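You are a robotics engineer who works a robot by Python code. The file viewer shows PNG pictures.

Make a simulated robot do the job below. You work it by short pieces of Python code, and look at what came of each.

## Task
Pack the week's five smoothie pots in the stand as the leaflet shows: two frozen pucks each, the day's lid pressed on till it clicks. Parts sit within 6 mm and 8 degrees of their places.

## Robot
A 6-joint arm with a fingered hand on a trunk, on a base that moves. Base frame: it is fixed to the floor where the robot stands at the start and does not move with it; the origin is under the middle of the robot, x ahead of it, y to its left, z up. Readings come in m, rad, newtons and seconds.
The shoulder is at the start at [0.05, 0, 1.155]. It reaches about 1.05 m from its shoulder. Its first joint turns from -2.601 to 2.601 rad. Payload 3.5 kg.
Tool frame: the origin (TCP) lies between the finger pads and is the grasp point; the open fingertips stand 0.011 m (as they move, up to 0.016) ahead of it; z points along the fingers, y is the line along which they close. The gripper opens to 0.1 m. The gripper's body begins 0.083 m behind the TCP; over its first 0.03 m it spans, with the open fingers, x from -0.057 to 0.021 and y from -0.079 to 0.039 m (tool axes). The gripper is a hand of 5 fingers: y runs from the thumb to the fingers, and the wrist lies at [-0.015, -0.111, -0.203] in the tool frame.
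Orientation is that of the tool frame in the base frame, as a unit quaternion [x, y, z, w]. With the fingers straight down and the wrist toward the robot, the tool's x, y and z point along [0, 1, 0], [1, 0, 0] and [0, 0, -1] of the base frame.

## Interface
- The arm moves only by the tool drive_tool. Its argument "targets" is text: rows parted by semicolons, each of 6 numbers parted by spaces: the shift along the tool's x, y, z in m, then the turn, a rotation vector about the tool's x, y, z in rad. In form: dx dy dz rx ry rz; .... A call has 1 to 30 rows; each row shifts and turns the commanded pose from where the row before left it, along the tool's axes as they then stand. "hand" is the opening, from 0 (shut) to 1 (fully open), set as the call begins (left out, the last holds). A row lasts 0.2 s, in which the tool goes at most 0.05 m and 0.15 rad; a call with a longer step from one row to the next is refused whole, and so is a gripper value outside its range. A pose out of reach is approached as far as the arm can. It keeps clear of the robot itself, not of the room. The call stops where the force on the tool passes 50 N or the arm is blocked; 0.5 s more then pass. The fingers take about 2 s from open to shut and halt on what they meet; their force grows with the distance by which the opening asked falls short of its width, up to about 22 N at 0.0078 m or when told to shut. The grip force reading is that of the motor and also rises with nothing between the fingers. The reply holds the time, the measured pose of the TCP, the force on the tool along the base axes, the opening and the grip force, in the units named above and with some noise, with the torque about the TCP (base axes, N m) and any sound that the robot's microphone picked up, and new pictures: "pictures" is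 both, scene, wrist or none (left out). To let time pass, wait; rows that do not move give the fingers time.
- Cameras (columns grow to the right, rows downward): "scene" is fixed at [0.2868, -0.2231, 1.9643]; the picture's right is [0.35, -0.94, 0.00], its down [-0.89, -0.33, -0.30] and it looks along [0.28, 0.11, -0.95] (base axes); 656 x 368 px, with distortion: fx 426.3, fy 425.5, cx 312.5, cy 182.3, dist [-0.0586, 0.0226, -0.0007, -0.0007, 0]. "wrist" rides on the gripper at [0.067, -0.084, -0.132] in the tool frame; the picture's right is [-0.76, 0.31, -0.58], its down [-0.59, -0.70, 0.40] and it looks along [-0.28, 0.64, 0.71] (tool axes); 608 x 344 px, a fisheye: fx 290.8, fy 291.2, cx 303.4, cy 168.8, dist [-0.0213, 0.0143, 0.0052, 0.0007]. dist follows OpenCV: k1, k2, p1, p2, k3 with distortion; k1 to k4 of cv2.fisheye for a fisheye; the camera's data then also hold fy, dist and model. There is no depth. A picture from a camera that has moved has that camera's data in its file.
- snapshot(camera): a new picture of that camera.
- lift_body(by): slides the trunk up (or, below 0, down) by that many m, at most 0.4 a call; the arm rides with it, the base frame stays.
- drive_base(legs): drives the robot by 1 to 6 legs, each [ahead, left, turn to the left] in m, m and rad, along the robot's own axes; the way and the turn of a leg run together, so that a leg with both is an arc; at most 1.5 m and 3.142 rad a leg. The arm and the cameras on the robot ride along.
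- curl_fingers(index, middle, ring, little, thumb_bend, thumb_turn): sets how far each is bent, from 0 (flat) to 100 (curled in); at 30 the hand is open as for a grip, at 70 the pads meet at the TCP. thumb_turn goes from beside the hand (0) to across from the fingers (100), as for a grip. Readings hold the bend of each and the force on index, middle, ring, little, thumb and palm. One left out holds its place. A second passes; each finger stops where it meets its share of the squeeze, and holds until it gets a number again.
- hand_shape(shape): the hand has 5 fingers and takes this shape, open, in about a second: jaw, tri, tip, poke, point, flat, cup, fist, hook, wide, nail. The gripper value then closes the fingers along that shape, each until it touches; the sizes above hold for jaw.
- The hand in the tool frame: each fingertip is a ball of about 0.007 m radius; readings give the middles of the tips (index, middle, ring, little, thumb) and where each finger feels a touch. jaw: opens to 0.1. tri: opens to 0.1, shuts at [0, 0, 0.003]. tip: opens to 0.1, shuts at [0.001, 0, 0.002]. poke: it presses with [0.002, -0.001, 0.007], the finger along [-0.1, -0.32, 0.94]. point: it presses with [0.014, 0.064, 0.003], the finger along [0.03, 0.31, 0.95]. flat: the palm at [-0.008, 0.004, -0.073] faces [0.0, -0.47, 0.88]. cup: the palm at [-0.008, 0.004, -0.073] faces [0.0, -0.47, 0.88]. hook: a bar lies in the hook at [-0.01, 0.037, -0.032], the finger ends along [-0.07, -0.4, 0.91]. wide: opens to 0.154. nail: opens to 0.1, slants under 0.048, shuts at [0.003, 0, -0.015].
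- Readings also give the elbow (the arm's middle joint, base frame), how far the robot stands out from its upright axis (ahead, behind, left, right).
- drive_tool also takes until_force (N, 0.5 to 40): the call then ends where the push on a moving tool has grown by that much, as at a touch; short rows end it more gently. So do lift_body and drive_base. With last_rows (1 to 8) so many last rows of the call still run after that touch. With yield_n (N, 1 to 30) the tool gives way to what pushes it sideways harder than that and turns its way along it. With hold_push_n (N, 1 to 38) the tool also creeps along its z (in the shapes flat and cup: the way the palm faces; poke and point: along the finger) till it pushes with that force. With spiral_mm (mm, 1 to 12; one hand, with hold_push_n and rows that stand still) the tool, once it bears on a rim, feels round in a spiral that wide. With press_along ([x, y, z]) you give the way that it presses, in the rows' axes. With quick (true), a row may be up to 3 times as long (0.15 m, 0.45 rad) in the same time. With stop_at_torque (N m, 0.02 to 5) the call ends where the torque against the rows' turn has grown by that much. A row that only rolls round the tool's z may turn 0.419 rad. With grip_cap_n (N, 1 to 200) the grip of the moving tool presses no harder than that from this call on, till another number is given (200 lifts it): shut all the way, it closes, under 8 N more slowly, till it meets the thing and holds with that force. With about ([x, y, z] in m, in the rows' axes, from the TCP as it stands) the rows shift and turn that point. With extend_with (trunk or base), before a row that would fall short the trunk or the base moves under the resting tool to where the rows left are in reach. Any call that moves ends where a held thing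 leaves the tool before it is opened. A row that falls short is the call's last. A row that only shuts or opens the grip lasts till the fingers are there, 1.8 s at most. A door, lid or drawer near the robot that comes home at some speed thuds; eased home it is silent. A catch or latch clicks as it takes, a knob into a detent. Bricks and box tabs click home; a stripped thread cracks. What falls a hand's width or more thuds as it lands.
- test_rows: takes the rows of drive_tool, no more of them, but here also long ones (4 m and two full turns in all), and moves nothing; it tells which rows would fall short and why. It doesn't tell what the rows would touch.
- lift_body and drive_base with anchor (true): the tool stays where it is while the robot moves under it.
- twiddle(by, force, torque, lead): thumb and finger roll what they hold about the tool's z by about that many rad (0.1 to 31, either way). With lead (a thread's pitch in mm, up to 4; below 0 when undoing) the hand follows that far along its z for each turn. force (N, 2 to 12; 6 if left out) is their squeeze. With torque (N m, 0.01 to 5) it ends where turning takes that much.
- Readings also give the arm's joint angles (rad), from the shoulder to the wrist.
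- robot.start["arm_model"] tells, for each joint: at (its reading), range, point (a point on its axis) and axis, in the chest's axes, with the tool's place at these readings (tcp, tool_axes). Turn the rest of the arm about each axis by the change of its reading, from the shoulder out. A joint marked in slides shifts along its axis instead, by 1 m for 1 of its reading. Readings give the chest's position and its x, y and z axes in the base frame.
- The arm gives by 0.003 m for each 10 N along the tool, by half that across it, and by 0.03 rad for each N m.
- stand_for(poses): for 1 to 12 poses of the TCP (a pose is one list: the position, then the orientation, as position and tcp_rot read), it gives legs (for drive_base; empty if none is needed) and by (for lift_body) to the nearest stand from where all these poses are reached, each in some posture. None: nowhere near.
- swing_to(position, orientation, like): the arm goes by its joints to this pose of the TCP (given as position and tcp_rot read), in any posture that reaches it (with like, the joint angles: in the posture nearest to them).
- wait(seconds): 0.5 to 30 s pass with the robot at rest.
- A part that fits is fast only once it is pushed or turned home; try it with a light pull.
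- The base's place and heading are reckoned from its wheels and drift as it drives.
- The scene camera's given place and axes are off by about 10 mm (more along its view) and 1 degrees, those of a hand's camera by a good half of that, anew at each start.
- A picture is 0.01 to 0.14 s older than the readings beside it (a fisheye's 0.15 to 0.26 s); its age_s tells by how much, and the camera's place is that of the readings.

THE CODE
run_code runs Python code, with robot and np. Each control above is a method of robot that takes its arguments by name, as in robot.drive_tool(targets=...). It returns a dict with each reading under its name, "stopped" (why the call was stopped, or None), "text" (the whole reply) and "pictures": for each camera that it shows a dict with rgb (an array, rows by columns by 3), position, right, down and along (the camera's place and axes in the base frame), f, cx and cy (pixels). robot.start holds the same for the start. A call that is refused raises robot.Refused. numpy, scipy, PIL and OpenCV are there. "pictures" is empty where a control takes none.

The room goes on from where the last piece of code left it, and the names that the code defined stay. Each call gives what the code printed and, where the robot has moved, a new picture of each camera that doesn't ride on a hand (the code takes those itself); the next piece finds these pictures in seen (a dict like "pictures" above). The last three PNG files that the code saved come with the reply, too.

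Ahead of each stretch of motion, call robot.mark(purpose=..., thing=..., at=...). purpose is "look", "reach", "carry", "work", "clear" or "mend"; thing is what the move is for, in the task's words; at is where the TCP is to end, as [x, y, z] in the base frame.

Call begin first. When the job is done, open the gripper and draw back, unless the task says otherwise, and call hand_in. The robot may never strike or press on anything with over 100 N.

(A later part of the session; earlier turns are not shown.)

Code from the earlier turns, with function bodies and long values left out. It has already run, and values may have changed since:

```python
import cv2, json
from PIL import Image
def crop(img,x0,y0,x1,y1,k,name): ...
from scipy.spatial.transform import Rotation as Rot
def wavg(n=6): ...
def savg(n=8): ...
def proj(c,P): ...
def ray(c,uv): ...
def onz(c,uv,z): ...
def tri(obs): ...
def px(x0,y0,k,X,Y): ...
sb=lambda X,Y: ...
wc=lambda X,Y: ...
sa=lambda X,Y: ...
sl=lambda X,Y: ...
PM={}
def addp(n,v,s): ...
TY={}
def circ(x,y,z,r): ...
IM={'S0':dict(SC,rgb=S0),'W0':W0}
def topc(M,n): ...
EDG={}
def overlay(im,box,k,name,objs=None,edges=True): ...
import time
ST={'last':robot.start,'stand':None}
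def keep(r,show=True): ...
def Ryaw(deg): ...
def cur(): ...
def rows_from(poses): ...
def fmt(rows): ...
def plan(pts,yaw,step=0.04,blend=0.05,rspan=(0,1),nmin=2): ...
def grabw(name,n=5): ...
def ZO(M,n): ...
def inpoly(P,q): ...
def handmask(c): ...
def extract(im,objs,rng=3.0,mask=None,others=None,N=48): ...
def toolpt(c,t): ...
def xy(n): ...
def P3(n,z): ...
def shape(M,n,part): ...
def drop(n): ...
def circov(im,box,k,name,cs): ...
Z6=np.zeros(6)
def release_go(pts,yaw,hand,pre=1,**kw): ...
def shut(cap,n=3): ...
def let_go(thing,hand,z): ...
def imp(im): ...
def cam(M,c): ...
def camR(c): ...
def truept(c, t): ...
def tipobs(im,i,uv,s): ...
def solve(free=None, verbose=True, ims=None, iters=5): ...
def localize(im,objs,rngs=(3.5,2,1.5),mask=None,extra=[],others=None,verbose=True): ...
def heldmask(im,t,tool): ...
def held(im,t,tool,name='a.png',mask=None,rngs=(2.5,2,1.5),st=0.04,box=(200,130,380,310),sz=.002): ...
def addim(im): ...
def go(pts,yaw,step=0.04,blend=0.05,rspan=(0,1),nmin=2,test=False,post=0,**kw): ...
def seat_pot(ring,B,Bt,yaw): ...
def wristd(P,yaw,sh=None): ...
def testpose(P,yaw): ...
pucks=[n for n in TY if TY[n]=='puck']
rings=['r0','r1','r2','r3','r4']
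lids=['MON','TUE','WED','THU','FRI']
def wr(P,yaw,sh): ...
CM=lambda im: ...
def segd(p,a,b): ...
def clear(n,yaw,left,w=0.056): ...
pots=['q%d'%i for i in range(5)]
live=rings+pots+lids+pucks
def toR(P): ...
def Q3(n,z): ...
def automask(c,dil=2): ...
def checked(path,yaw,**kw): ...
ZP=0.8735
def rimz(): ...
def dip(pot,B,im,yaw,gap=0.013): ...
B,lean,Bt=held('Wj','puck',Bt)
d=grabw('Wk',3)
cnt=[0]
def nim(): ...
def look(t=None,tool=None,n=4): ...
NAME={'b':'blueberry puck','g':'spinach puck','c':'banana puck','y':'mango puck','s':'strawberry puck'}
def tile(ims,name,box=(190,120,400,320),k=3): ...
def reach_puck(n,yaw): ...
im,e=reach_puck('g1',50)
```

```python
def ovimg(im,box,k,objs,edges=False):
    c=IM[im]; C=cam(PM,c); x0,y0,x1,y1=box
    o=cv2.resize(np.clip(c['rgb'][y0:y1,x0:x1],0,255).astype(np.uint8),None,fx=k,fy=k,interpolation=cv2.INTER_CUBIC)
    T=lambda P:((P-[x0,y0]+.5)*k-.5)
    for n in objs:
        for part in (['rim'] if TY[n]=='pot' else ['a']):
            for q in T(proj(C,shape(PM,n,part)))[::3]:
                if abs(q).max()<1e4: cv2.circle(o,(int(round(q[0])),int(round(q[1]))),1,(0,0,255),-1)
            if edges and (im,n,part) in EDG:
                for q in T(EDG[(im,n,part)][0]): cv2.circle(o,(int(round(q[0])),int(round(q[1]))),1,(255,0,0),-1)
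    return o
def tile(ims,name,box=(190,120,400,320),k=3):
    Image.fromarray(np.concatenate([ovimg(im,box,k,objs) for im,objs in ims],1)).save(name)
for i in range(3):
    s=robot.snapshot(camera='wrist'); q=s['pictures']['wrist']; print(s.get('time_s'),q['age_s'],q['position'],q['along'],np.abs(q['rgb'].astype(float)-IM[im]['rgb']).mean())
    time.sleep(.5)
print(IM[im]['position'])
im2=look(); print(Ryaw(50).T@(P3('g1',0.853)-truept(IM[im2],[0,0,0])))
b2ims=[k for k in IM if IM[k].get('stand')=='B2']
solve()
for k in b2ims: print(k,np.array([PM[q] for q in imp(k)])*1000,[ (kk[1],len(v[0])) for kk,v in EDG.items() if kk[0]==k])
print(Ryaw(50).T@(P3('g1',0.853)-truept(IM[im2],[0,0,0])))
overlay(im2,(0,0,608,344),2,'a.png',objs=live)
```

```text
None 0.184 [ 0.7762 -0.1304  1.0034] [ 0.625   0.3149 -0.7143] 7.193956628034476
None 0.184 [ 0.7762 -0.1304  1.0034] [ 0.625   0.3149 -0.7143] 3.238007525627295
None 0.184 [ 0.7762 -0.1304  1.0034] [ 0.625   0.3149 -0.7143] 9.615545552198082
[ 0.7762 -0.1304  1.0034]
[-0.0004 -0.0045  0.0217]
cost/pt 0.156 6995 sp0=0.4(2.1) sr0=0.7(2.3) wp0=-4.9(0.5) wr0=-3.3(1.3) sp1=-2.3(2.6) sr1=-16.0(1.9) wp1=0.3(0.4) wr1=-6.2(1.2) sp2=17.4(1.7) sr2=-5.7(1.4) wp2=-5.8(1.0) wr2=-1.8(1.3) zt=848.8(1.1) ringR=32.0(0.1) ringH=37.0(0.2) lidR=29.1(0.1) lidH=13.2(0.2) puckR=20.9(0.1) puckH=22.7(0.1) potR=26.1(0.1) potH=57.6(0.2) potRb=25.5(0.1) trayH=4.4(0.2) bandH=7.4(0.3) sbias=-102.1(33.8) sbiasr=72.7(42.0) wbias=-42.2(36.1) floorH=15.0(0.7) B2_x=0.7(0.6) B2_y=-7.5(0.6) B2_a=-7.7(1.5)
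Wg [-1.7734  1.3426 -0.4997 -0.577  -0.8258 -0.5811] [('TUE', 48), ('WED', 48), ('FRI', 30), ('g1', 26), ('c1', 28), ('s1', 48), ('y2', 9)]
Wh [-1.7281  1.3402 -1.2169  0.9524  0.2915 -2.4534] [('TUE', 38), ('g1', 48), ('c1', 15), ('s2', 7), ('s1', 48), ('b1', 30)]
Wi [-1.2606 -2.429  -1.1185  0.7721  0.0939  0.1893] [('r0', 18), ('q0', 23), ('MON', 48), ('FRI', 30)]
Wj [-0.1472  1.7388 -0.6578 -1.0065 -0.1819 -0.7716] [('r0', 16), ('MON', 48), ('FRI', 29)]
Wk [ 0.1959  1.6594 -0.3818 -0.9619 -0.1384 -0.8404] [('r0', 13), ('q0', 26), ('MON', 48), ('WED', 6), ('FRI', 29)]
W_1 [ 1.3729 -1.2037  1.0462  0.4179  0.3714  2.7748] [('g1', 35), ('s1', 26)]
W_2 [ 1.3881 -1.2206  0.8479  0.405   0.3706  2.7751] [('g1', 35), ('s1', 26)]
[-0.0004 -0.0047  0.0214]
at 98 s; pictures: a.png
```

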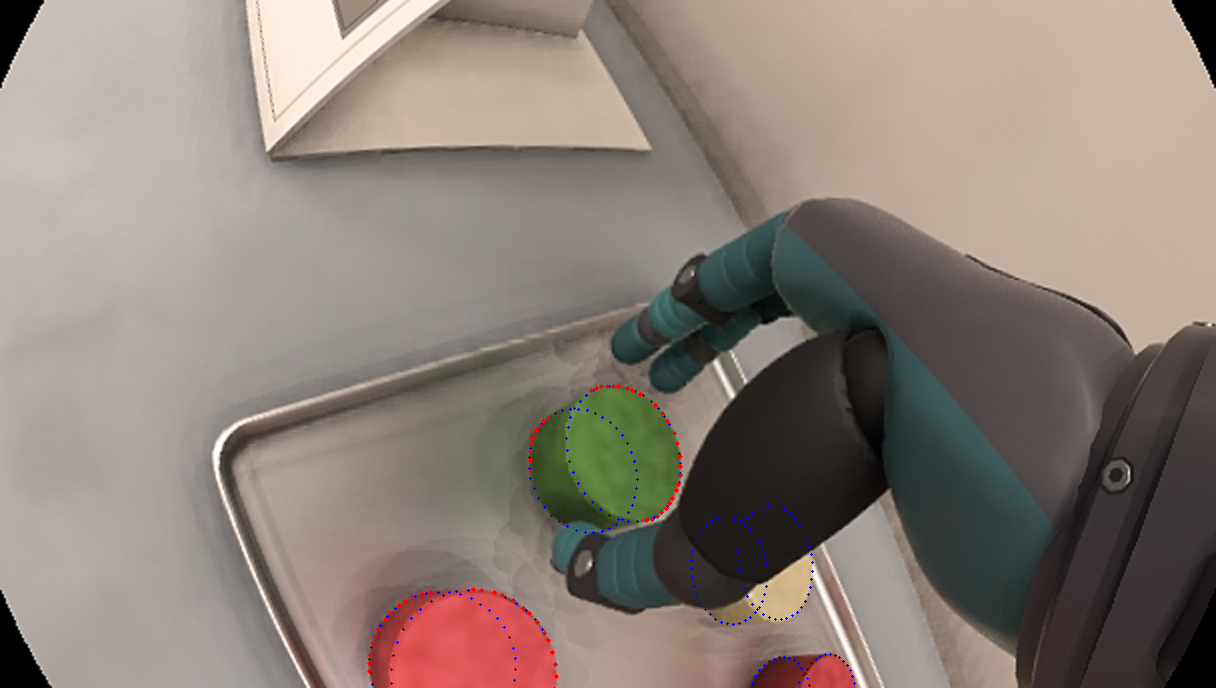

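```python
def plan(pts,yaw,step=0.04,blend=0.05,rspan=(0,1),nmin=2):
    P0,R0=cur(); R1=Ryaw(yaw) if np.isscalar(yaw) else yaw
    W=[P0]+[np.array(q,float) for q in pts]; D=[W[0]]
    for i in range(1,len(W)-1):
        a,b,c=W[i-1],W[i],W[i+1]; la=np.linalg.norm(b-a); lc=np.linalg.norm(c-b)
        A=b+(a-b)/la*min(blend,la*(.5 if i>1 else .7)); C=b+(c-b)/lc*min(blend,lc*(.5 if i<len(W)-2 else .7))
        for t in np.linspace(0,1,12): D.append((1-t)**2*A+2*t*(1-t)*b+t*t*C)
    D.append(W[-1]); D=np.array(D); s=np.r_[0,np.cumsum(np.linalg.norm(np.diff(D,axis=0),axis=1))]; L=max(s[-1],1e-9)
    rv=Rot.from_matrix(R0.T@R1).as_rotvec()
    for n in range(nmin,28):
        i=np.arange(n); sm=lambda x:np.sin(np.clip(x,0,1)*np.pi/2)**2
        v=np.minimum(sm((i+1)/3.2),sm((n-i)/6.0)) if step>0.012 else np.minimum(np.minimum(i+1,n-i)/2.0,1)
        f=np.cumsum(v)/v.sum(); g=np.clip((f-rspan[0])/(rspan[1]-rspan[0]),0,1)
        if np.diff(np.r_[0,f]).max()*L<=step and np.diff(np.r_[0,g]).max()*np.linalg.norm(rv)<=0.145: break
    return [(np.array([np.interp(a*L,s,D[:,j]) for j in range(3)]),R0@Rot.from_rotvec(rv*b).as_matrix()) for a,b in zip(f,g)]
def carry_puck(n,pot,yaw,e,via=None,rspan=(0.1,0.8)):
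    r=shut(8)
    live.remove(n); pucks.remove(n)
    ft=np.array(r['fingertips']); cy=((ft[0,1]+ft[1,1])/2+ft[4,1])/2+0.0015
    tool=np.array([e[0]*0.5,cy,float(np.clip(r['position'][2]-0.8545,0.017,0.021))])
    robot.mark(purpose='carry',thing=NAME[n[0]],at=Q3(pot,0.935).tolist())
    p0=cur()[0]; tgt=Q3(pot,0.952)-Ryaw(yaw)@[tool[0],tool[1],0]
    checked([[p0[0],p0[1],0.95]]+([via] if via is not None else [])+[[tgt[0],tgt[1],0.978],tgt],yaw,step=0.042,blend=0.04,rspan=rspan,post=1)
    im=look('puck',tool)
    B,lean,Bt=held(im,'puck',tool,name='a.png',sz=.001,st=.025); print('  pot',xy(pot),'guess',tool,'pic-read',(truept(IM[im],[0,0,0])-truept(dict(IM[im],name=None),[0,0,0]))*1000)
    return im,B
im,B=carry_puck('g1','q1',78,e); tile([(im,live)],'b.png',k=5)
```

```text
t 100.0 p [ 0.8811 -0.1066  0.8713] yaw 50.4 tilt [-0.003  0.003] F [-0.4, -0.2, -0.2] T [0.0, -0.02, -0.06] w 0.0334 ff [2.8, 2.1, 0.0, 0.0, 4.9, 0.0] stop None ['mean force: [0.08, 0.12, 0.24]', 'touch: [[0.0083, 0.0148, 0.0047], [-0.0064, 0.0161, 0.003], -, -, [-0.0005, -0.0251, 0.003]]']
  grip 7.3 [0.0089, 0.0204, 0.0034] [-0.0083, 0.0213, 0.004] [0.0005, -0.031, 0.0029]
t 103.1 p [ 0.5526 -0.1595  0.9534] yaw 77.8 tilt [-0.002  0.   ] F [-0.1, 0.3, -0.7] T [0.03, 0.03, 0.01] w 0.0313 ff [3.7, 2.6, 0.1, 0.1, 6.1, 0.1] stop None ['touch: [[0.0079, 0.0141, 0.0038], [-0.0058, 0.0145, 0.004], -, -, [-0.0008, -0.0249, 0.0022]]']
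held bottom [ 0.5551 -0.169   0.9367] tool [ 0.0005 -0.003   0.0175] lean deg [0.1 0.5] sd [0.0004 0.0005 0.0008 0.0218 0.0225]
  pot [ 0.5548 -0.1698] guess [-0.0002 -0.0036  0.017 ] pic-read [ 1.8177 -0.2661  0.8731]
at 103 s; pictures: scene, a.png, b.png
```

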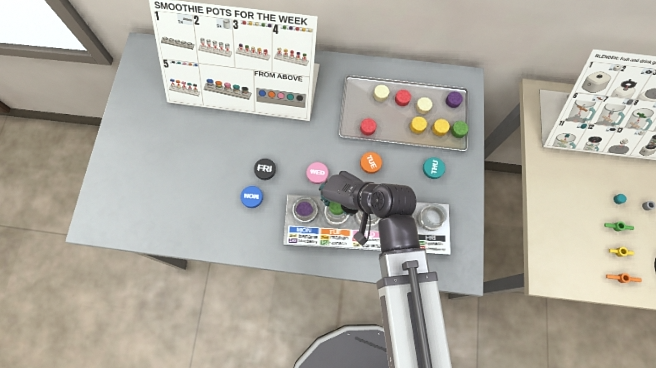

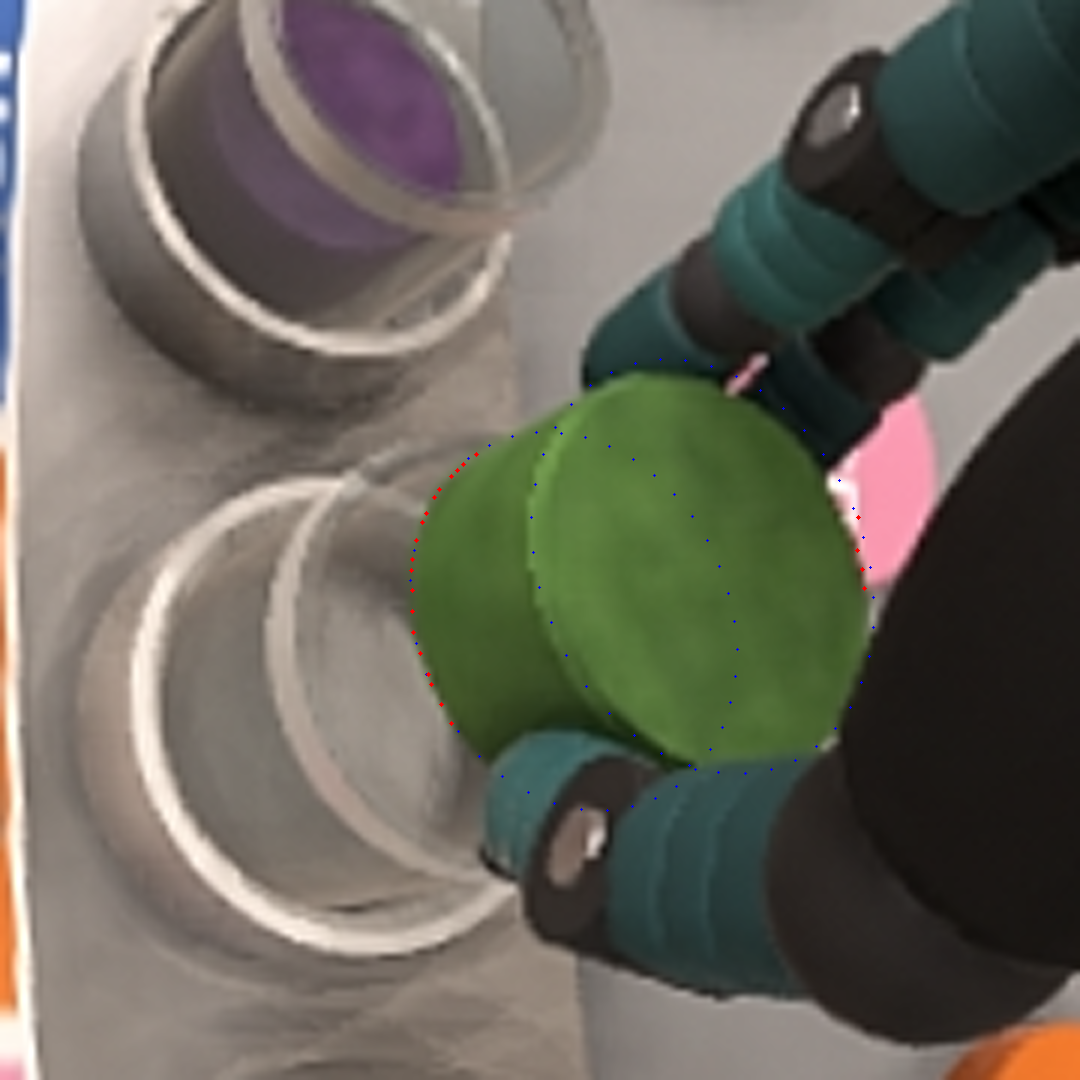

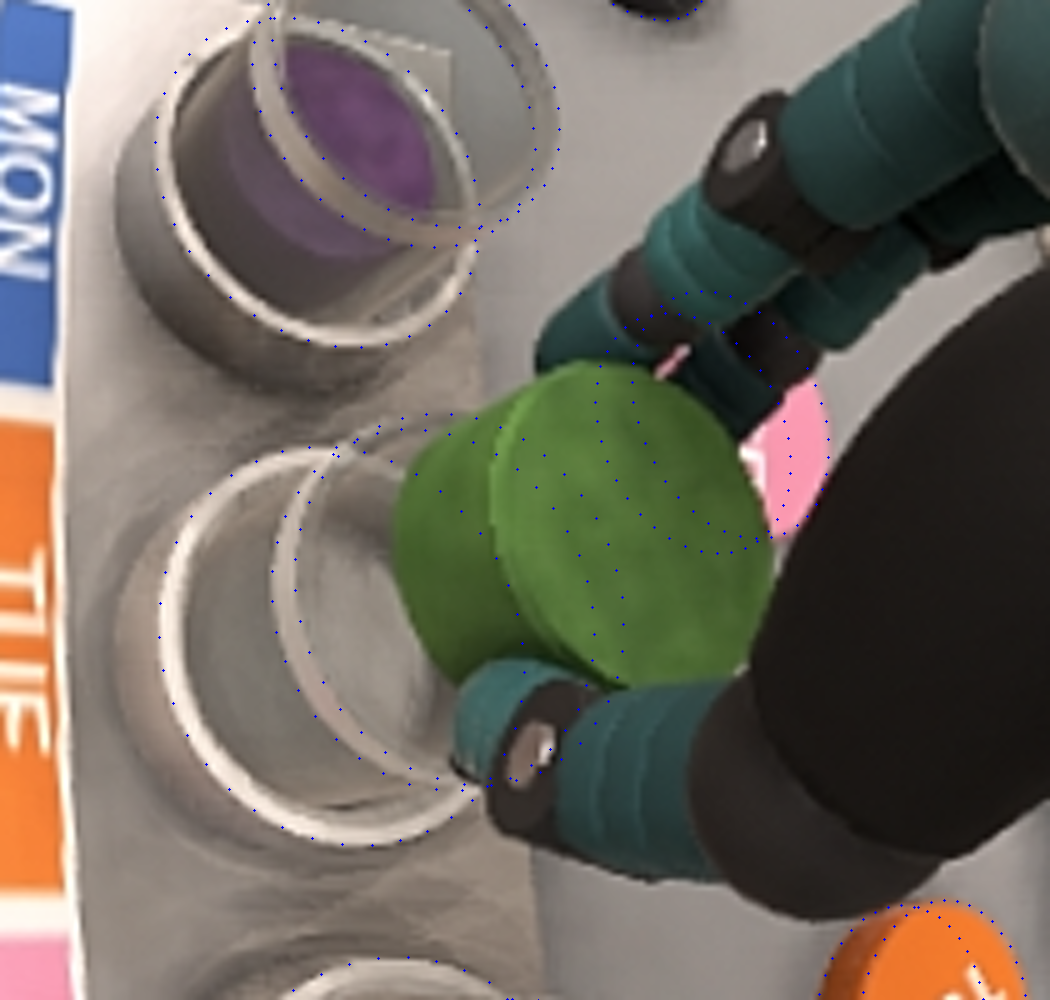

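```python
def thumbmask(c):
    m=automask(c); m[:230,:346]=0; return m
B,lean,Bt=held(im,'puck',[0,-0.004,0.018],name='c.png',sz=.001,st=.025,mask=thumbmask(IM[im]))
def drop_puck(n,pot,im,B,yaw,ztop):
    r=dip(pot,B,im,yaw)
    assert r['stopped'] is None or r['position'][2]<0.9375, 'touched early'
    let_go(NAME[n[0]],0.57,0.965)
    im=look(); c=IM[im]; C=cam(PM,c); box=(200,130,380,310); k=4
    o=ovimg(im,box,k,[])
    for cc in [(*xy(pot),ztop,0.0208),(*xy(pot),rimz(),0.026)]:
        for q in ((proj(C,circ(*cc))-box[:2]+.5)*k-.5)[::3]: cv2.circle(o,(int(round(q[0])),int(round(q[1]))),1,(255,0,0),-1)
    Image.fromarray(o).save('b.png')
drop_puck('g1','q1',im,B,78,0.889)
```

```text
held bottom [ 0.5555 -0.1694  0.9352] tool [-0.     -0.0034  0.0191] lean deg [0.7 0.6] sd [0.0005 0.0006 0.0007 0.0189 0.0185]
  shift [-0.7427 -0.4183] dz -0.01994437391042725
t 105.0 p [ 0.5514 -0.1598  0.9351] yaw 77.8 tilt [-0.002  0.   ] F [0.0, -0.2, -0.3] T [0.0, -0.03, 0.0] w 0.0319 ff [3.9, 3.5, 0.0, 0.0, 6.8, 0.1] stop stopped in row 6: the force on the tool changed by as much as was asked; the commanded pose now lies on the row's line, as far along as the tool got ['touch: [[0.0082, 0.0142, 0.0033], [-0.0072, 0.016, 0.0042], -, -, [0.0004, -0.0245, 0.0029]]', "stopped in row 6: the force on the tool changed by as much as was asked; the commanded pose now lies on the row's line, as far along as the tool got"]
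t 106.7 p [ 0.5514 -0.1598  0.9351] yaw 77.8 tilt [-0.002  0.   ] F [-0.2, -1.0, 0.2] T [-0.04, -0.01, 0.02] w 0.0584 ff [0.0, 0.0, 0.0, 0.0, 0.0, 0.0] stop None ['mean force: [0.13, 0.1, -0.02]']
at 107 s; pictures: scene, c.png, b.png
```

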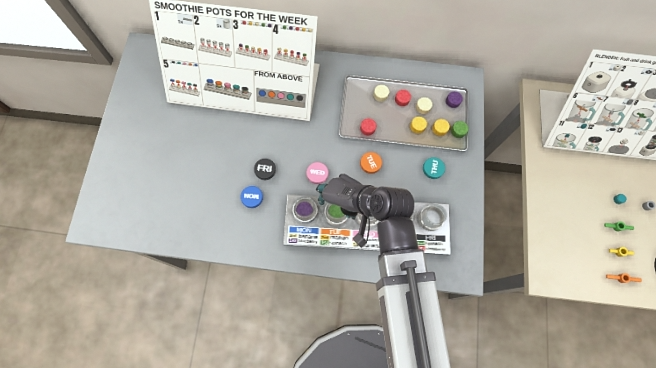

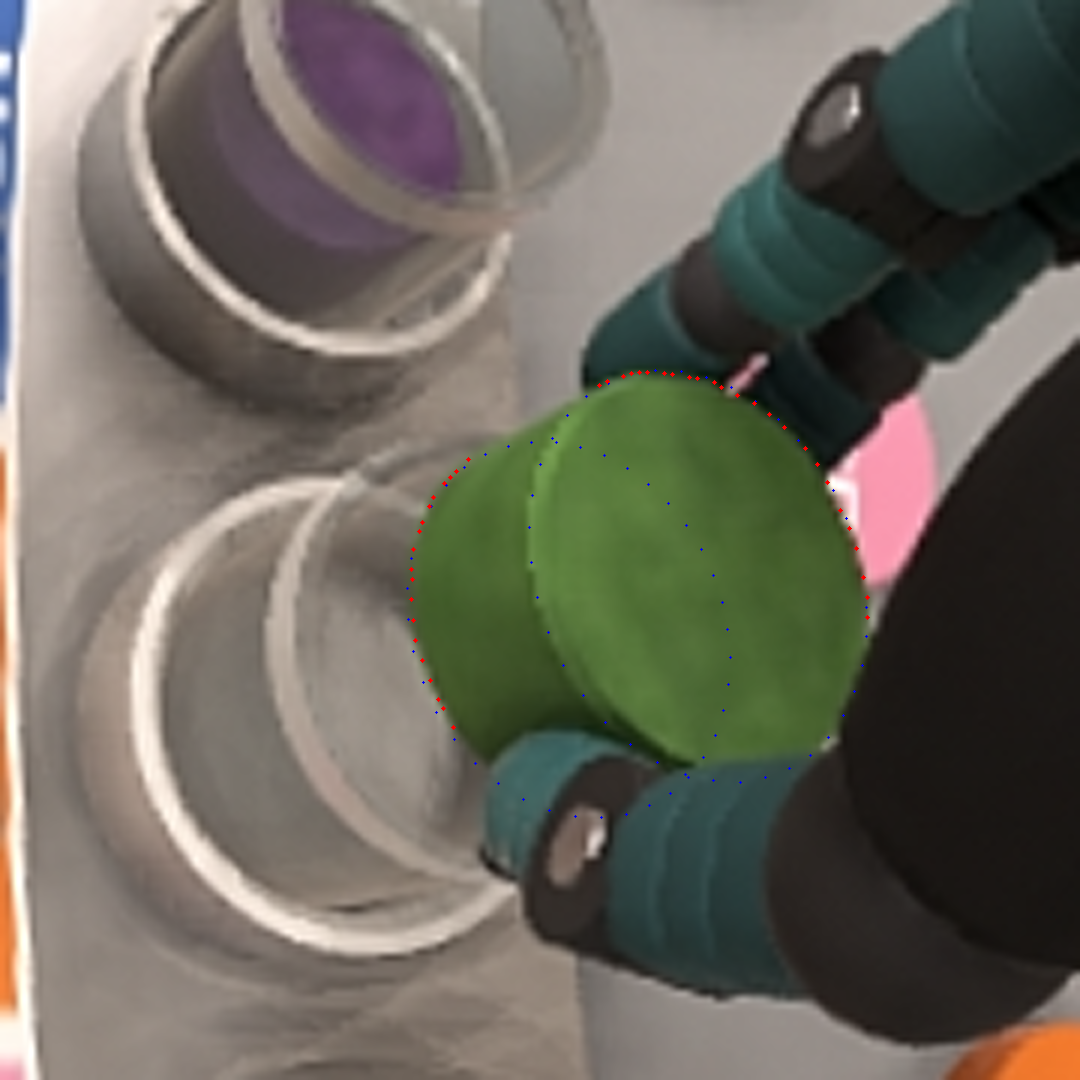

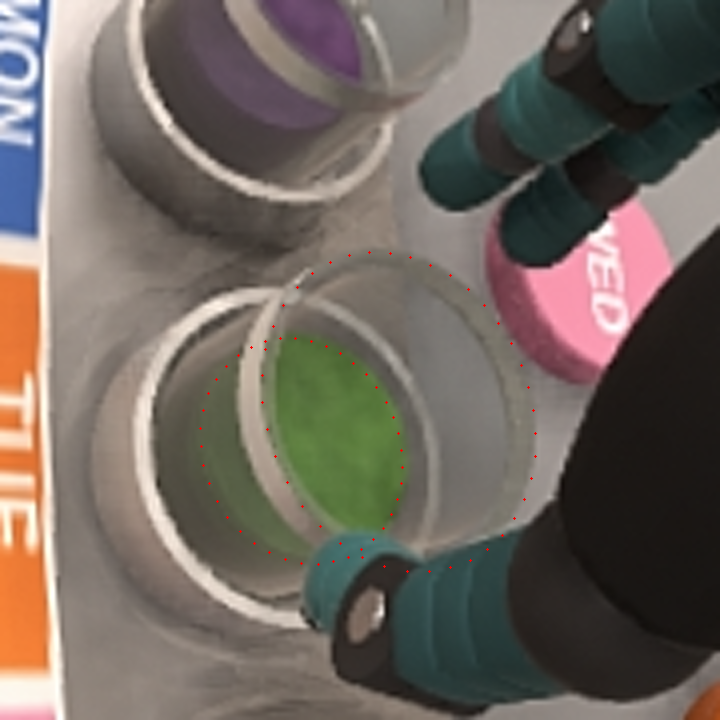

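```python
def shoulder():
    r=ST['last']; return np.array(r['chest position'])+np.array(r['chest axes']).T@[0.0515,0.0005,0]
def margin(poses):
    sh=shoulder(); m=1
    for P,R in poses:
        dd,rel=wr(P,np.degrees(np.arctan2(R[1,1],R[0,1])),sh); m=min(m,dd-0.482,0.810-dd,(83-rel)*0.002)
    return m
def checked(path,yaw,**kw):
    pk={k:kw[k] for k in ('step','blend') if k in kw}
    opts=[kw.get('rspan',(0,1)),(0.2,0.85),(0.1,0.7),(0.3,0.9),(0.08,0.6),(0.05,0.5)]
    ms=[margin(plan(path,yaw,rspan=o,**pk)) for o in opts]
    best=0 if ms[0]>min(0.006,max(ms)-0.0005) else int(np.argmax(ms)); kw['rspan']=opts[best]
    tx=robot.test_rows(targets=fmt(rows_from(plan(path,yaw,rspan=opts[best],**pk))))['text']
    assert tx.startswith('every'),(ms,tx[:400])
    return go(path,yaw,**kw)
def dip(pot,B,im,yaw,gap=0.0145):
    p0=cur()[0]; dxy=xy(pot)-B[:2]; z=rimz()+gap
    print('  shift',dxy*1000)
    t=p0[:2]+dxy
    return go([[t[0],t[1],p0[2]-0.005],[t[0],t[1],z]],yaw,step=0.005,blend=0.003,until_force=2.5)
def reach_puck(n,yaw):
    p0=cur()[0]; t=Q3(n,ZP)
    robot.mark(purpose='reach',thing=NAME[n[0]],at=t.tolist())
    checked([[p0[0],p0[1],0.97],[t[0],t[1],0.94],t],yaw,step=0.042,blend=0.04,rspan=(0.15,0.8),post=1)
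    im=look(); e=Ryaw(yaw).T@(P3(n,0.853)-truept(IM[im],[0,0,0])); print('  puck in tool',e); return im,e
def carry_puck(n,pot,yaw,e,rspan=(0.1,0.8)):
    r=shut(8); assert 0.028<r['gripper_width']<0.044
    live.remove(n); pucks.remove(n)
    ft=np.array(r['fingertips']); cy=((ft[0,1]+ft[1,1])/2+ft[4,1])/2+0.0015
    tool=np.array([e[0]*0.5,cy,float(np.clip(r['position'][2]-0.8535,0.017,0.022))])
    robot.mark(purpose='carry',thing=NAME[n[0]],at=Q3(pot,0.936).tolist())
    p0=cur()[0]; tgt=Q3(pot,0.953)-Ryaw(yaw)@[tool[0],tool[1],0]
    checked([[p0[0],p0[1],0.95],[tgt[0],tgt[1],0.978],tgt],yaw,step=0.042,blend=0.04,rspan=rspan,post=1)
    im=look('puck',tool)
    B,lean,Bt=held(im,'puck',tool,name='a.png',sz=.001,st=.025,mask=thumbmask(IM[im])); print('  pot',xy(pot),'guess',tool,'pic-read',(truept(IM[im],[0,0,0])-truept(dict(IM[im],name=None),[0,0,0]))*1000)
    return im,B
im0,e=reach_puck('c1',25); assert np.abs(e[:2]).max()<0.006
lv=list(live)
im,B=carry_puck('c1','q2',82,e); tile([(im0,lv),(im,live)],'b.png')
```

```text
t 110.1 p [ 0.934  -0.1585  0.8733] yaw 25.4 tilt [-0.001  0.003] F [-0.2, -0.9, -0.2] T [-0.01, 0.01, 0.03] w 0.0579 ff [0.1, 0.0, 0.0, 0.0, 0.0, 0.0] stop None []
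  puck in tool [ 0.0003 -0.0008  0.0197]
t 112.0 p [ 0.934  -0.1585  0.8737] yaw 25.4 tilt [-0.001  0.003] F [-0.8, -1.0, 0.0] T [0.0, -0.01, 0.01] w 0.0347 ff [1.9, 0.0, 0.0, 0.1, 1.8, 0.1] stop None ['mean force: [0.11, 0.15, 0.04]', 'touch: [[0.0074, 0.0159, 0.0045], -, -, -, [-0.0013, -0.0255, 0.0023]]']
  grip 6.1 [0.0091, 0.0207, 0.0051] [-0.0081, 0.0239, 0.004] [-0.0002, -0.0311, 0.0031]
t 115.4 p [ 0.5779 -0.2347  0.9522] yaw 82.0 tilt [-0.    -0.002] F [0.6, 0.2, -0.2] T [0.01, 0.03, -0.03] w 0.0346 ff [3.9, 1.6, 0.1, 0.0, 5.4, 0.1] stop None ['touch: [[0.0082, 0.0161, 0.0039], [-0.0073, 0.017, 0.0023], -, -, [-0.0002, -0.0232, 0.0032]]']
held bottom [ 0.581  -0.2433  0.9312] tool [ 0.     -0.0023  0.0195] lean deg [ 0.5 -0. ] sd [0.0004 0.0005 0.0006 0.02   0.0196]
  pot [ 0.5793 -0.2479] guess [ 0.0001 -0.0029  0.0202] pic-read [ 2.1644  0.3226 -1.4538]
at 115 s; pictures: scene, a.png, b.png
```

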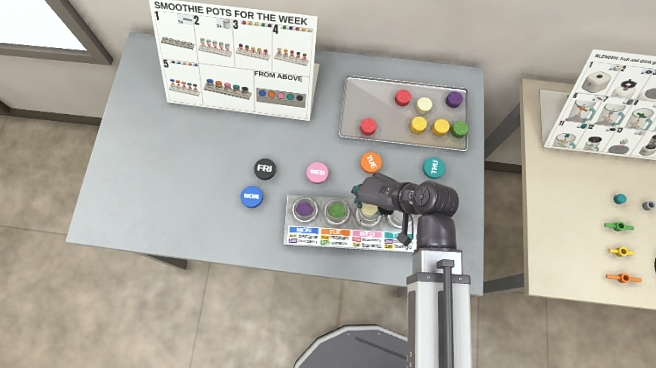

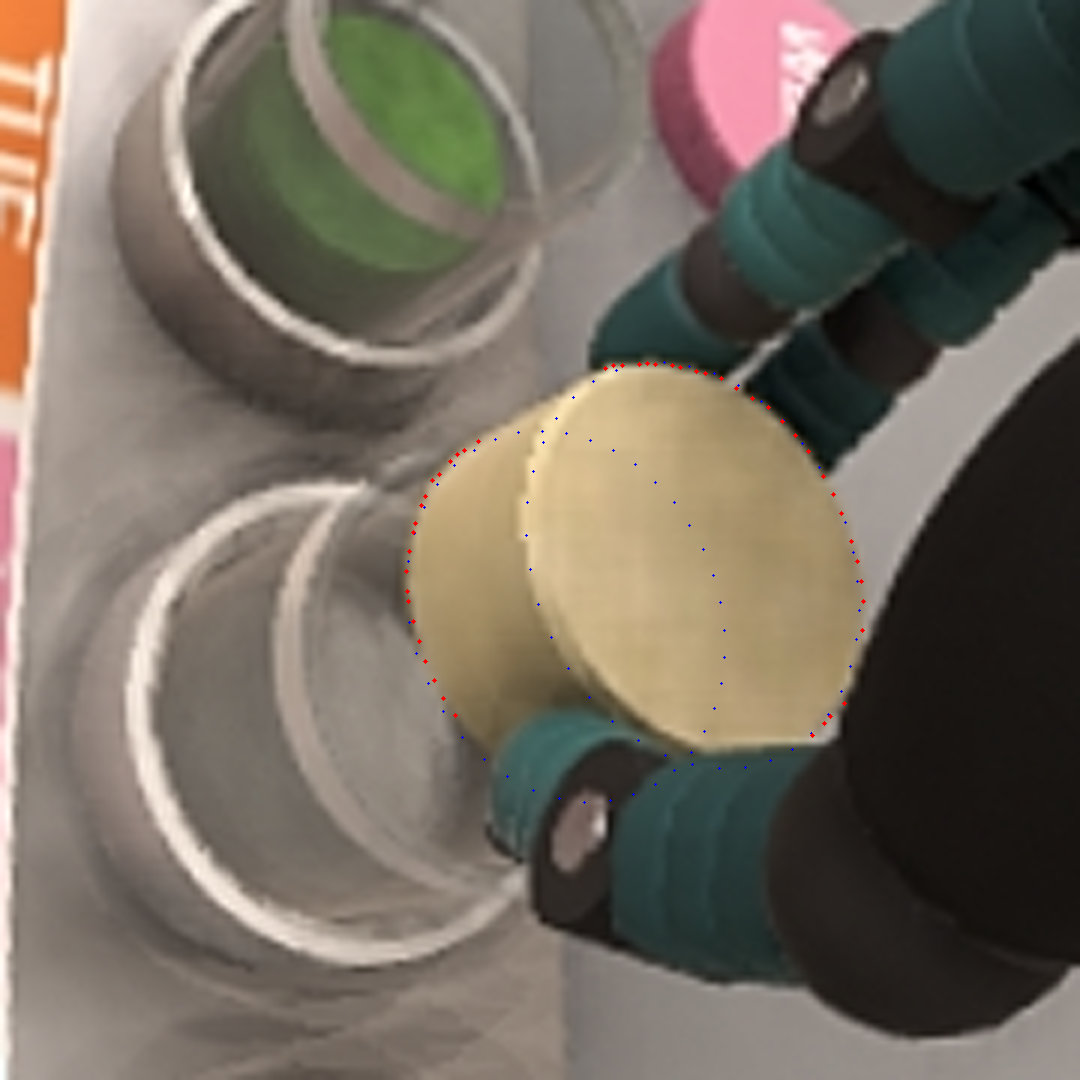

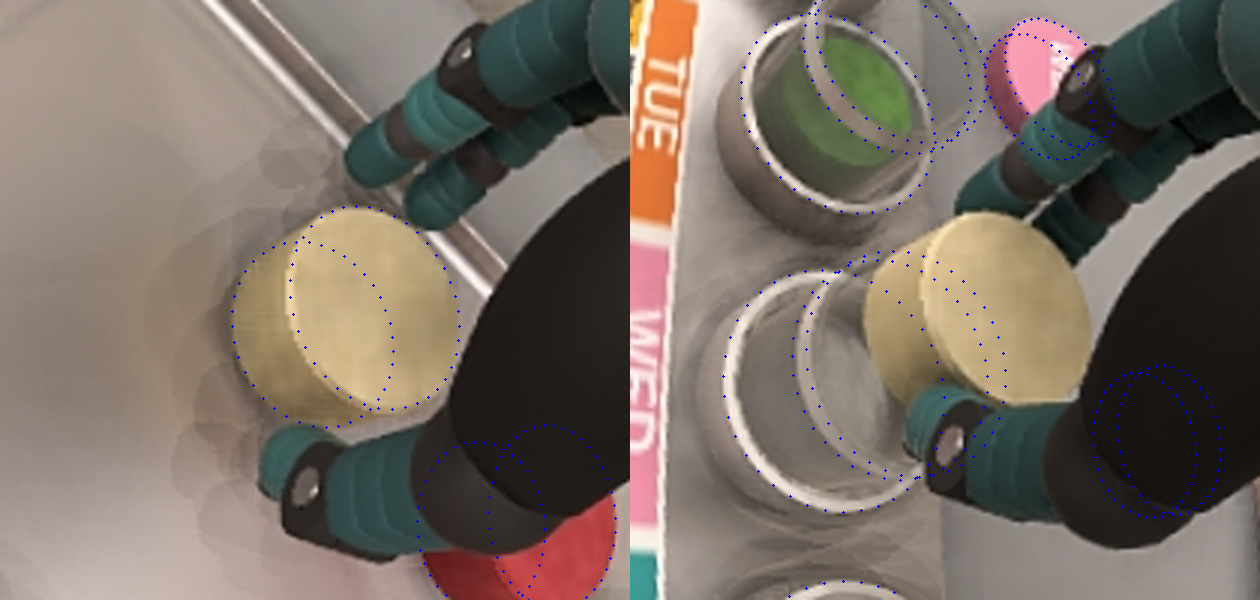

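```python
drop_puck('c1','q2',im,B,82,0.889)
```

```text
shift [-1.7012 -4.6284]
t 116.8 p [ 0.5753 -0.2411  0.936 ] yaw 82.0 tilt [-0.    -0.002] F [1.2, -0.6, -0.9] T [0.0, 0.01, -0.01] w 0.0346 ff [3.9, 1.5, 0.0, 0.0, 5.4, 0.0] stop None ['touch: [[0.0082, 0.0159, 0.0041], [-0.0067, 0.0176, 0.0031], -, -, [-0.0003, -0.0226, 0.0023]]']
t 118.5 p [ 0.5762 -0.2408  0.9357] yaw 82.0 tilt [-0.    -0.002] F [-0.6, -0.2, 0.5] T [-0.02, -0.03, 0.0] w 0.0577 ff [0.0, 0.1, 0.0, 0.0, 0.0, 0.0] stop None ['mean force: [-0.27, -0.01, -0.28]']
at 119 s; pictures: scene, b.png
```

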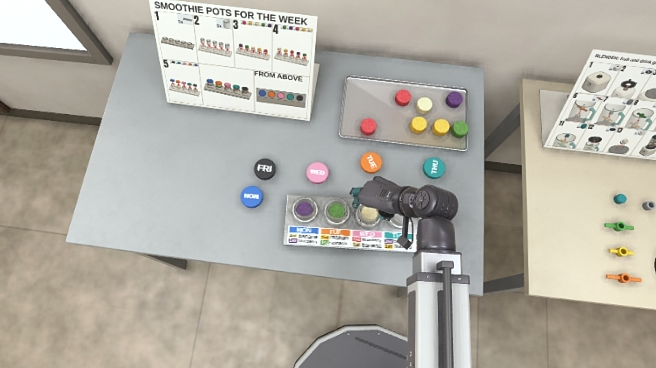

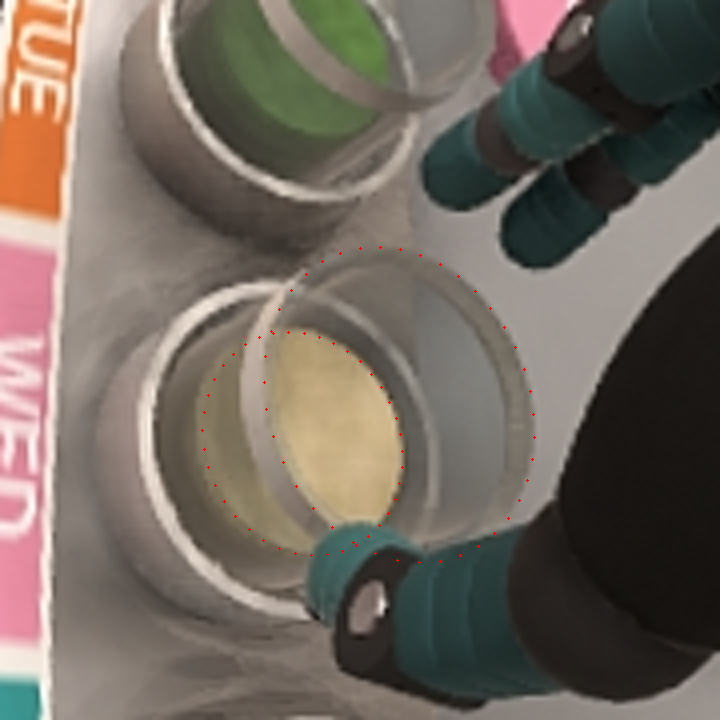

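```python
def shut(cap,n=4):
    r=keep(robot.drive_tool(targets=fmt([Z6]*n),hand=0,grip_cap_n=cap)); print('  grip',r['gripper_force'],r['fingertips'][0],r['fingertips'][1],r['fingertips'][4]); return r
def fetch(n,y1,pot,y2):
    im0,e=reach_puck(n,y1); tile([(im0,live)],'b.png'); assert np.abs(e[:2]).max()<0.006
    lv=list(live); im,B=carry_puck(n,pot,y2,e); tile([(im0,lv),(im,live)],'b.png'); return im,B
print([(y,np.round(wr(Q3('q3',0.95),y,shoulder()),3)) for y in (72,76,80)])
im,B=fetch('y1',60,'q3',77)
```

```text
[(72, array([ 0.492, 63.572])), (76, array([ 0.499, 67.83 ])), (80, array([ 0.507, 72.021]))]
t 121.6 p [ 0.8755 -0.2886  0.8746] yaw 59.7 tilt [0.002 0.006] F [1.0, -0.7, -0.3] T [-0.02, -0.01, -0.01] w 0.0579 ff [0.0, 0.0, 0.1, 0.1, 0.0, 0.0] stop None []
  puck in tool [-0.0005 -0.0008  0.0203]
t 123.7 p [ 0.8755 -0.2887  0.8748] yaw 59.7 tilt [0.002 0.006] F [0.0, 0.0, -0.2] T [0.01, 0.01, 0.0] w 0.0345 ff [2.8, 1.0, 0.1, 0.0, 3.8, 0.1] stop None ['mean force: [0.04, 0.08, 0.12]', 'touch: [[0.0062, 0.0161, 0.0044], [-0.0064, 0.0171, 0.0027], -, -, [-0.0009, -0.0247, 0.0031]]']
  grip 6.2 [0.0087, 0.0214, 0.0038] [-0.0098, 0.0218, 0.003] [0.0004, -0.0307, 0.0032]
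t 126.7 p [ 0.6019 -0.316   0.9531] yaw 77.0 tilt [ 0.005 -0.007] F [0.0, -0.4, -1.0] T [-0.02, -0.02, -0.03] w 0.0326 ff [4.0, 1.5, 0.0, 0.1, 5.5, 0.1] stop None ['touch: [[0.0082, 0.015, 0.0042], [-0.006, 0.0157, 0.0032], -, -, [-0.0005, -0.0238, 0.0032]]']
held bottom [ 0.604  -0.3251  0.9309] tool [-0.0005 -0.0034  0.0215] lean deg [0.7 0.4] sd [0.0004 0.0004 0.0005 0.0194 0.0192]
  pot [ 0.6037 -0.326 ] guess [-0.0002 -0.0031  0.0213] pic-read [ 1.7248  1.2457 -0.689 ]
at 127 s; pictures: scene, a.png, b.png
```

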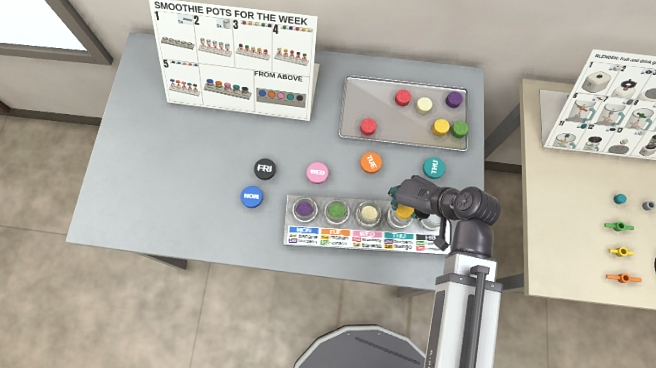

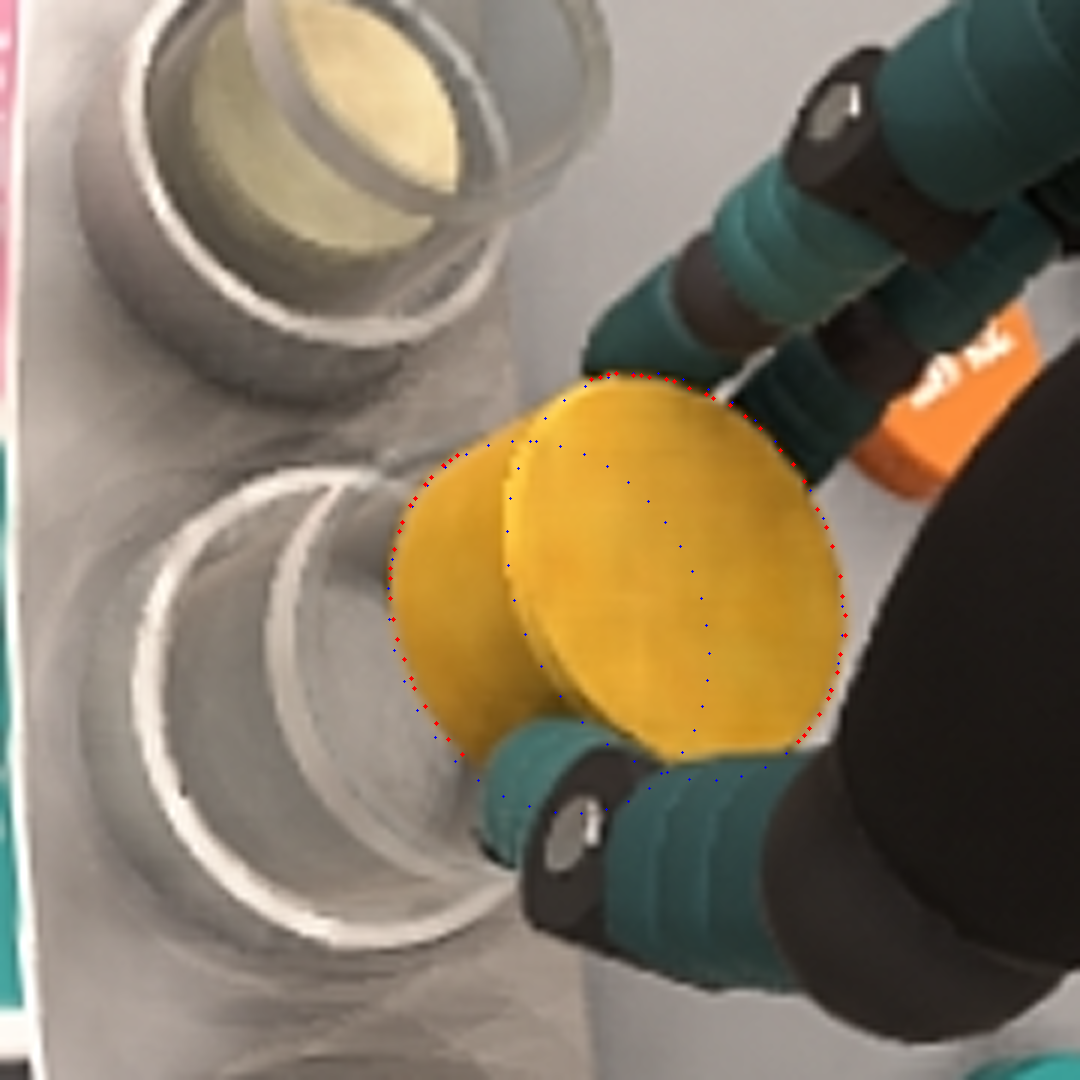

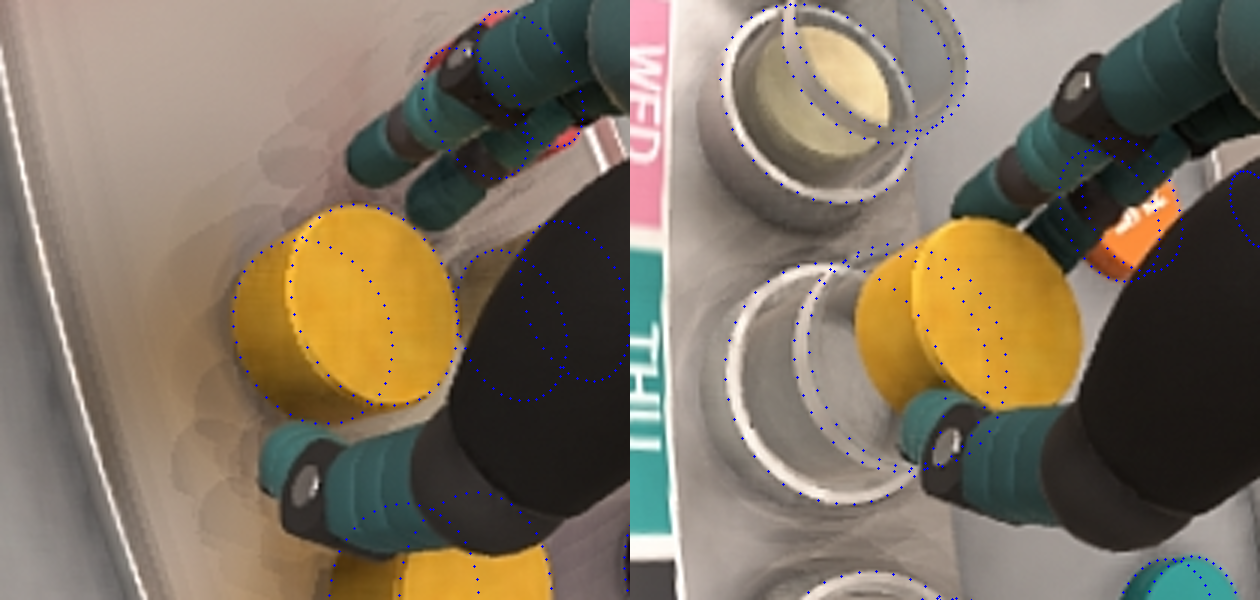

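```python
drop_puck('y1','q3',im,B,77,0.889)
```

```text
shift [-0.2961 -0.9199]
t 128.3 p [ 0.603  -0.3163  0.9352] yaw 77.1 tilt [0.002 0.002] F [-0.4, 0.2, -1.0] T [-0.01, -0.04, -0.03] w 0.0318 ff [3.7, 1.6, 0.1, 0.1, 5.1, 0.0] stop None ['touch: [[0.0085, 0.0138, 0.0037], [-0.0062, 0.0158, 0.0033], -, -, [-0.0004, -0.0244, 0.0031]]']
t 130.0 p [ 0.6031 -0.3163  0.9353] yaw 77.1 tilt [0.002 0.002] F [0.0, -0.1, 0.1] T [0.0, 0.01, 0.0] w 0.059 ff [0.0, 0.1, 0.1, 0.1, 0.1, 0.0] stop None ['mean force: [0.01, -0.24, -0.09]']
at 130 s; pictures: scene, b.png
```

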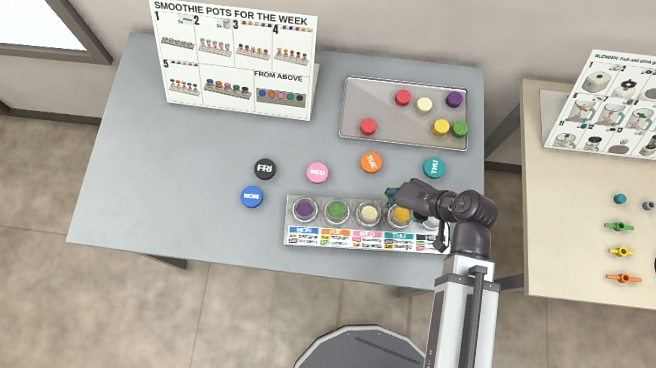

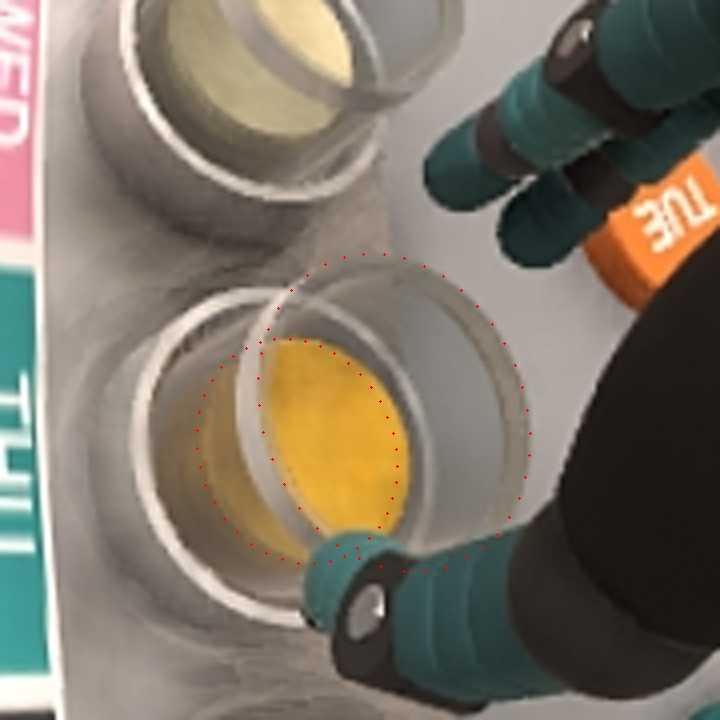

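```python
ZP=0.873
print([(y,np.round(wr(Q3('q4',0.95),y,shoulder()),3)) for y in (60,64,68)])
im,B=fetch('s1',72,'q4',65)
```

```text
[(60, array([ 0.488, 60.039])), (64, array([ 0.495, 64.353])), (68, array([ 0.503, 68.598]))]
t 132.7 p [ 0.8178 -0.1595  0.8716] yaw 71.9 tilt [0.    0.002] F [0.9, 0.1, -0.8] T [0.03, 0.02, 0.03] w 0.0589 ff [0.1, 0.0, 0.0, 0.0, 0.0, 0.0] stop None []
  puck in tool [0.0005 0.0003 0.0202]
t 134.7 p [ 0.8178 -0.1595  0.8721] yaw 71.9 tilt [0.    0.002] F [0.1, -0.2, 0.5] T [0.03, 0.0, -0.02] w 0.0475 ff [0.1, 0.7, 0.1, 0.0, 0.6, 0.0] stop None ['mean force: [0.01, 0.11, 0.17]', 'touch: [-, [-0.0063, 0.0171, 0.0047], -, -, [0.0009, -0.024, 0.0031]]']
  grip 0.1 [0.0078, 0.0357, 0.0041] [-0.0091, 0.0229, 0.0038] [-0.0002, -0.0311, 0.003]
Traceback (most recent call last):
  File "code46", line 4, in <module>
    im,B=fetch('s1',72,'q4',65)
         ~~~~~^^^^^^^^^^^^^^^^^
  File "code44", line 6, in fetch
    lv=list(live); im,B=carry_puck(n,pot,y2,e); tile([(im0,lv),(im,live)],'b.png'); return im,B
                        ~~~~~~~~~~^^^^^^^^^^^^
  File "code42", line 28, in carry_puck
    r=shut(8); assert 0.028<r['gripper_width']<0.044
                      ^^^^^^^^^^^^^^^^^^^^^^^^^^^^^^
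AssertionError
at 135 s; pictures: scene, b.png
```

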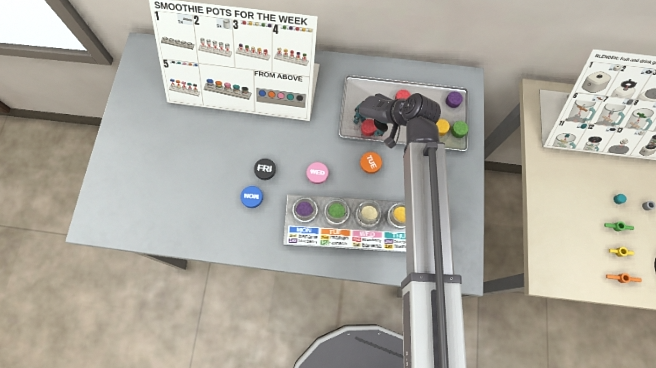

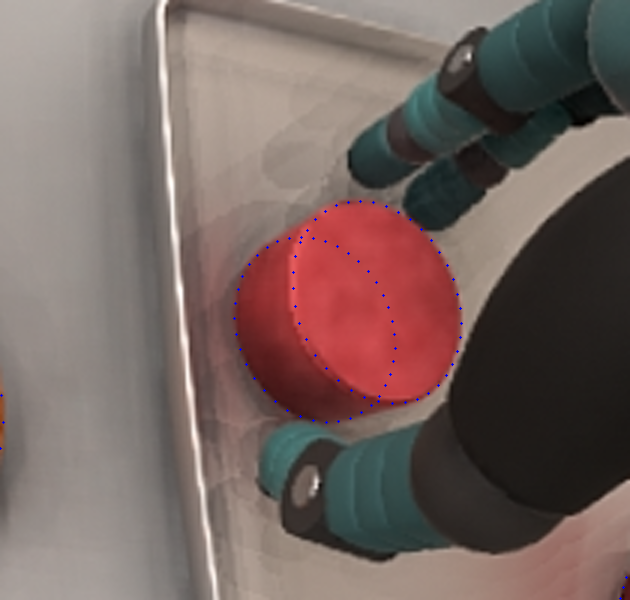

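```python
r=keep(robot.drive_tool(targets=fmt([Z6]*3))); print(r['text'])
imx=nim(); d=grabw(imx,3); crop(d['rgb'],200,130,380,310,5,'a.png')
```

```text
t 135.8 p [ 0.8178 -0.1596  0.872 ] yaw 71.9 tilt [0.    0.002] F [-1.0, 0.0, -1.2] T [-0.03, -0.01, 0.02] w 0.0467 ff [0.0, 3.4, 0.0, 0.0, 3.2, 0.0] stop None ['mean force: [0.33, 0.08, 0.09]', 'touch: [-, [-0.0072, 0.0182, 0.0043], -, -, [0.001, -0.0234, 0.0037]]']
time_s: 135.8
position: [0.8178, -0.1596, 0.872]
tcp_rot: [0.157, 0.988, 0.001, 0.0]
contact_force: [-1.0, 0.0, -1.2]
mean force: [0.33, 0.08, 0.09]
ft_torque: [-0.03, -0.01, 0.02]
gripper_width: 0.0467
gripper_force: 7.5
shape: tri
bend: [46.0, 57.0, 94.0, 97.0, 53.0, 100.0]
finger forces: [0.0, 3.4, 0.0, 0.0, 3.2, 0.0]
fingertips: [[0.0078, 0.0357, 0.0041], [-0.0091, 0.0229, 0.0038], [-0.0244, -0.0167, -0.0419], [-0.0334, -0.0163, -0.0517], [0.0, -0.029, 0.0034]]
touch: [-, [-0.0072, 0.0182, 0.0043], -, -, [0.001, -0.0234, 0.0037]]
joint angles: [-0.314, 1.463, 0.0, 0.264, 0.572, -1.117, -1.101]
elbow: [0.7032, -0.3043, 1.0874]
joints allow a turn about the tool's z of: [2.443, -0.524]
trunk travel left (down, up): [-0.65, 0.06]
robot x, y, heading: [0.0464, -0.5003, 0.003]
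stands out: [0.839, 0.318, 0.395, 0.31]
chest position: [0.0467, -0.5019, 1.1552]
chest axes: [[1.0, 0.0036, 0.0003], [-0.0036, 1.0, -0.0012], [-0.0003, 0.0012, 1.0]]
at 136 s; pictures: scene, a.png
```

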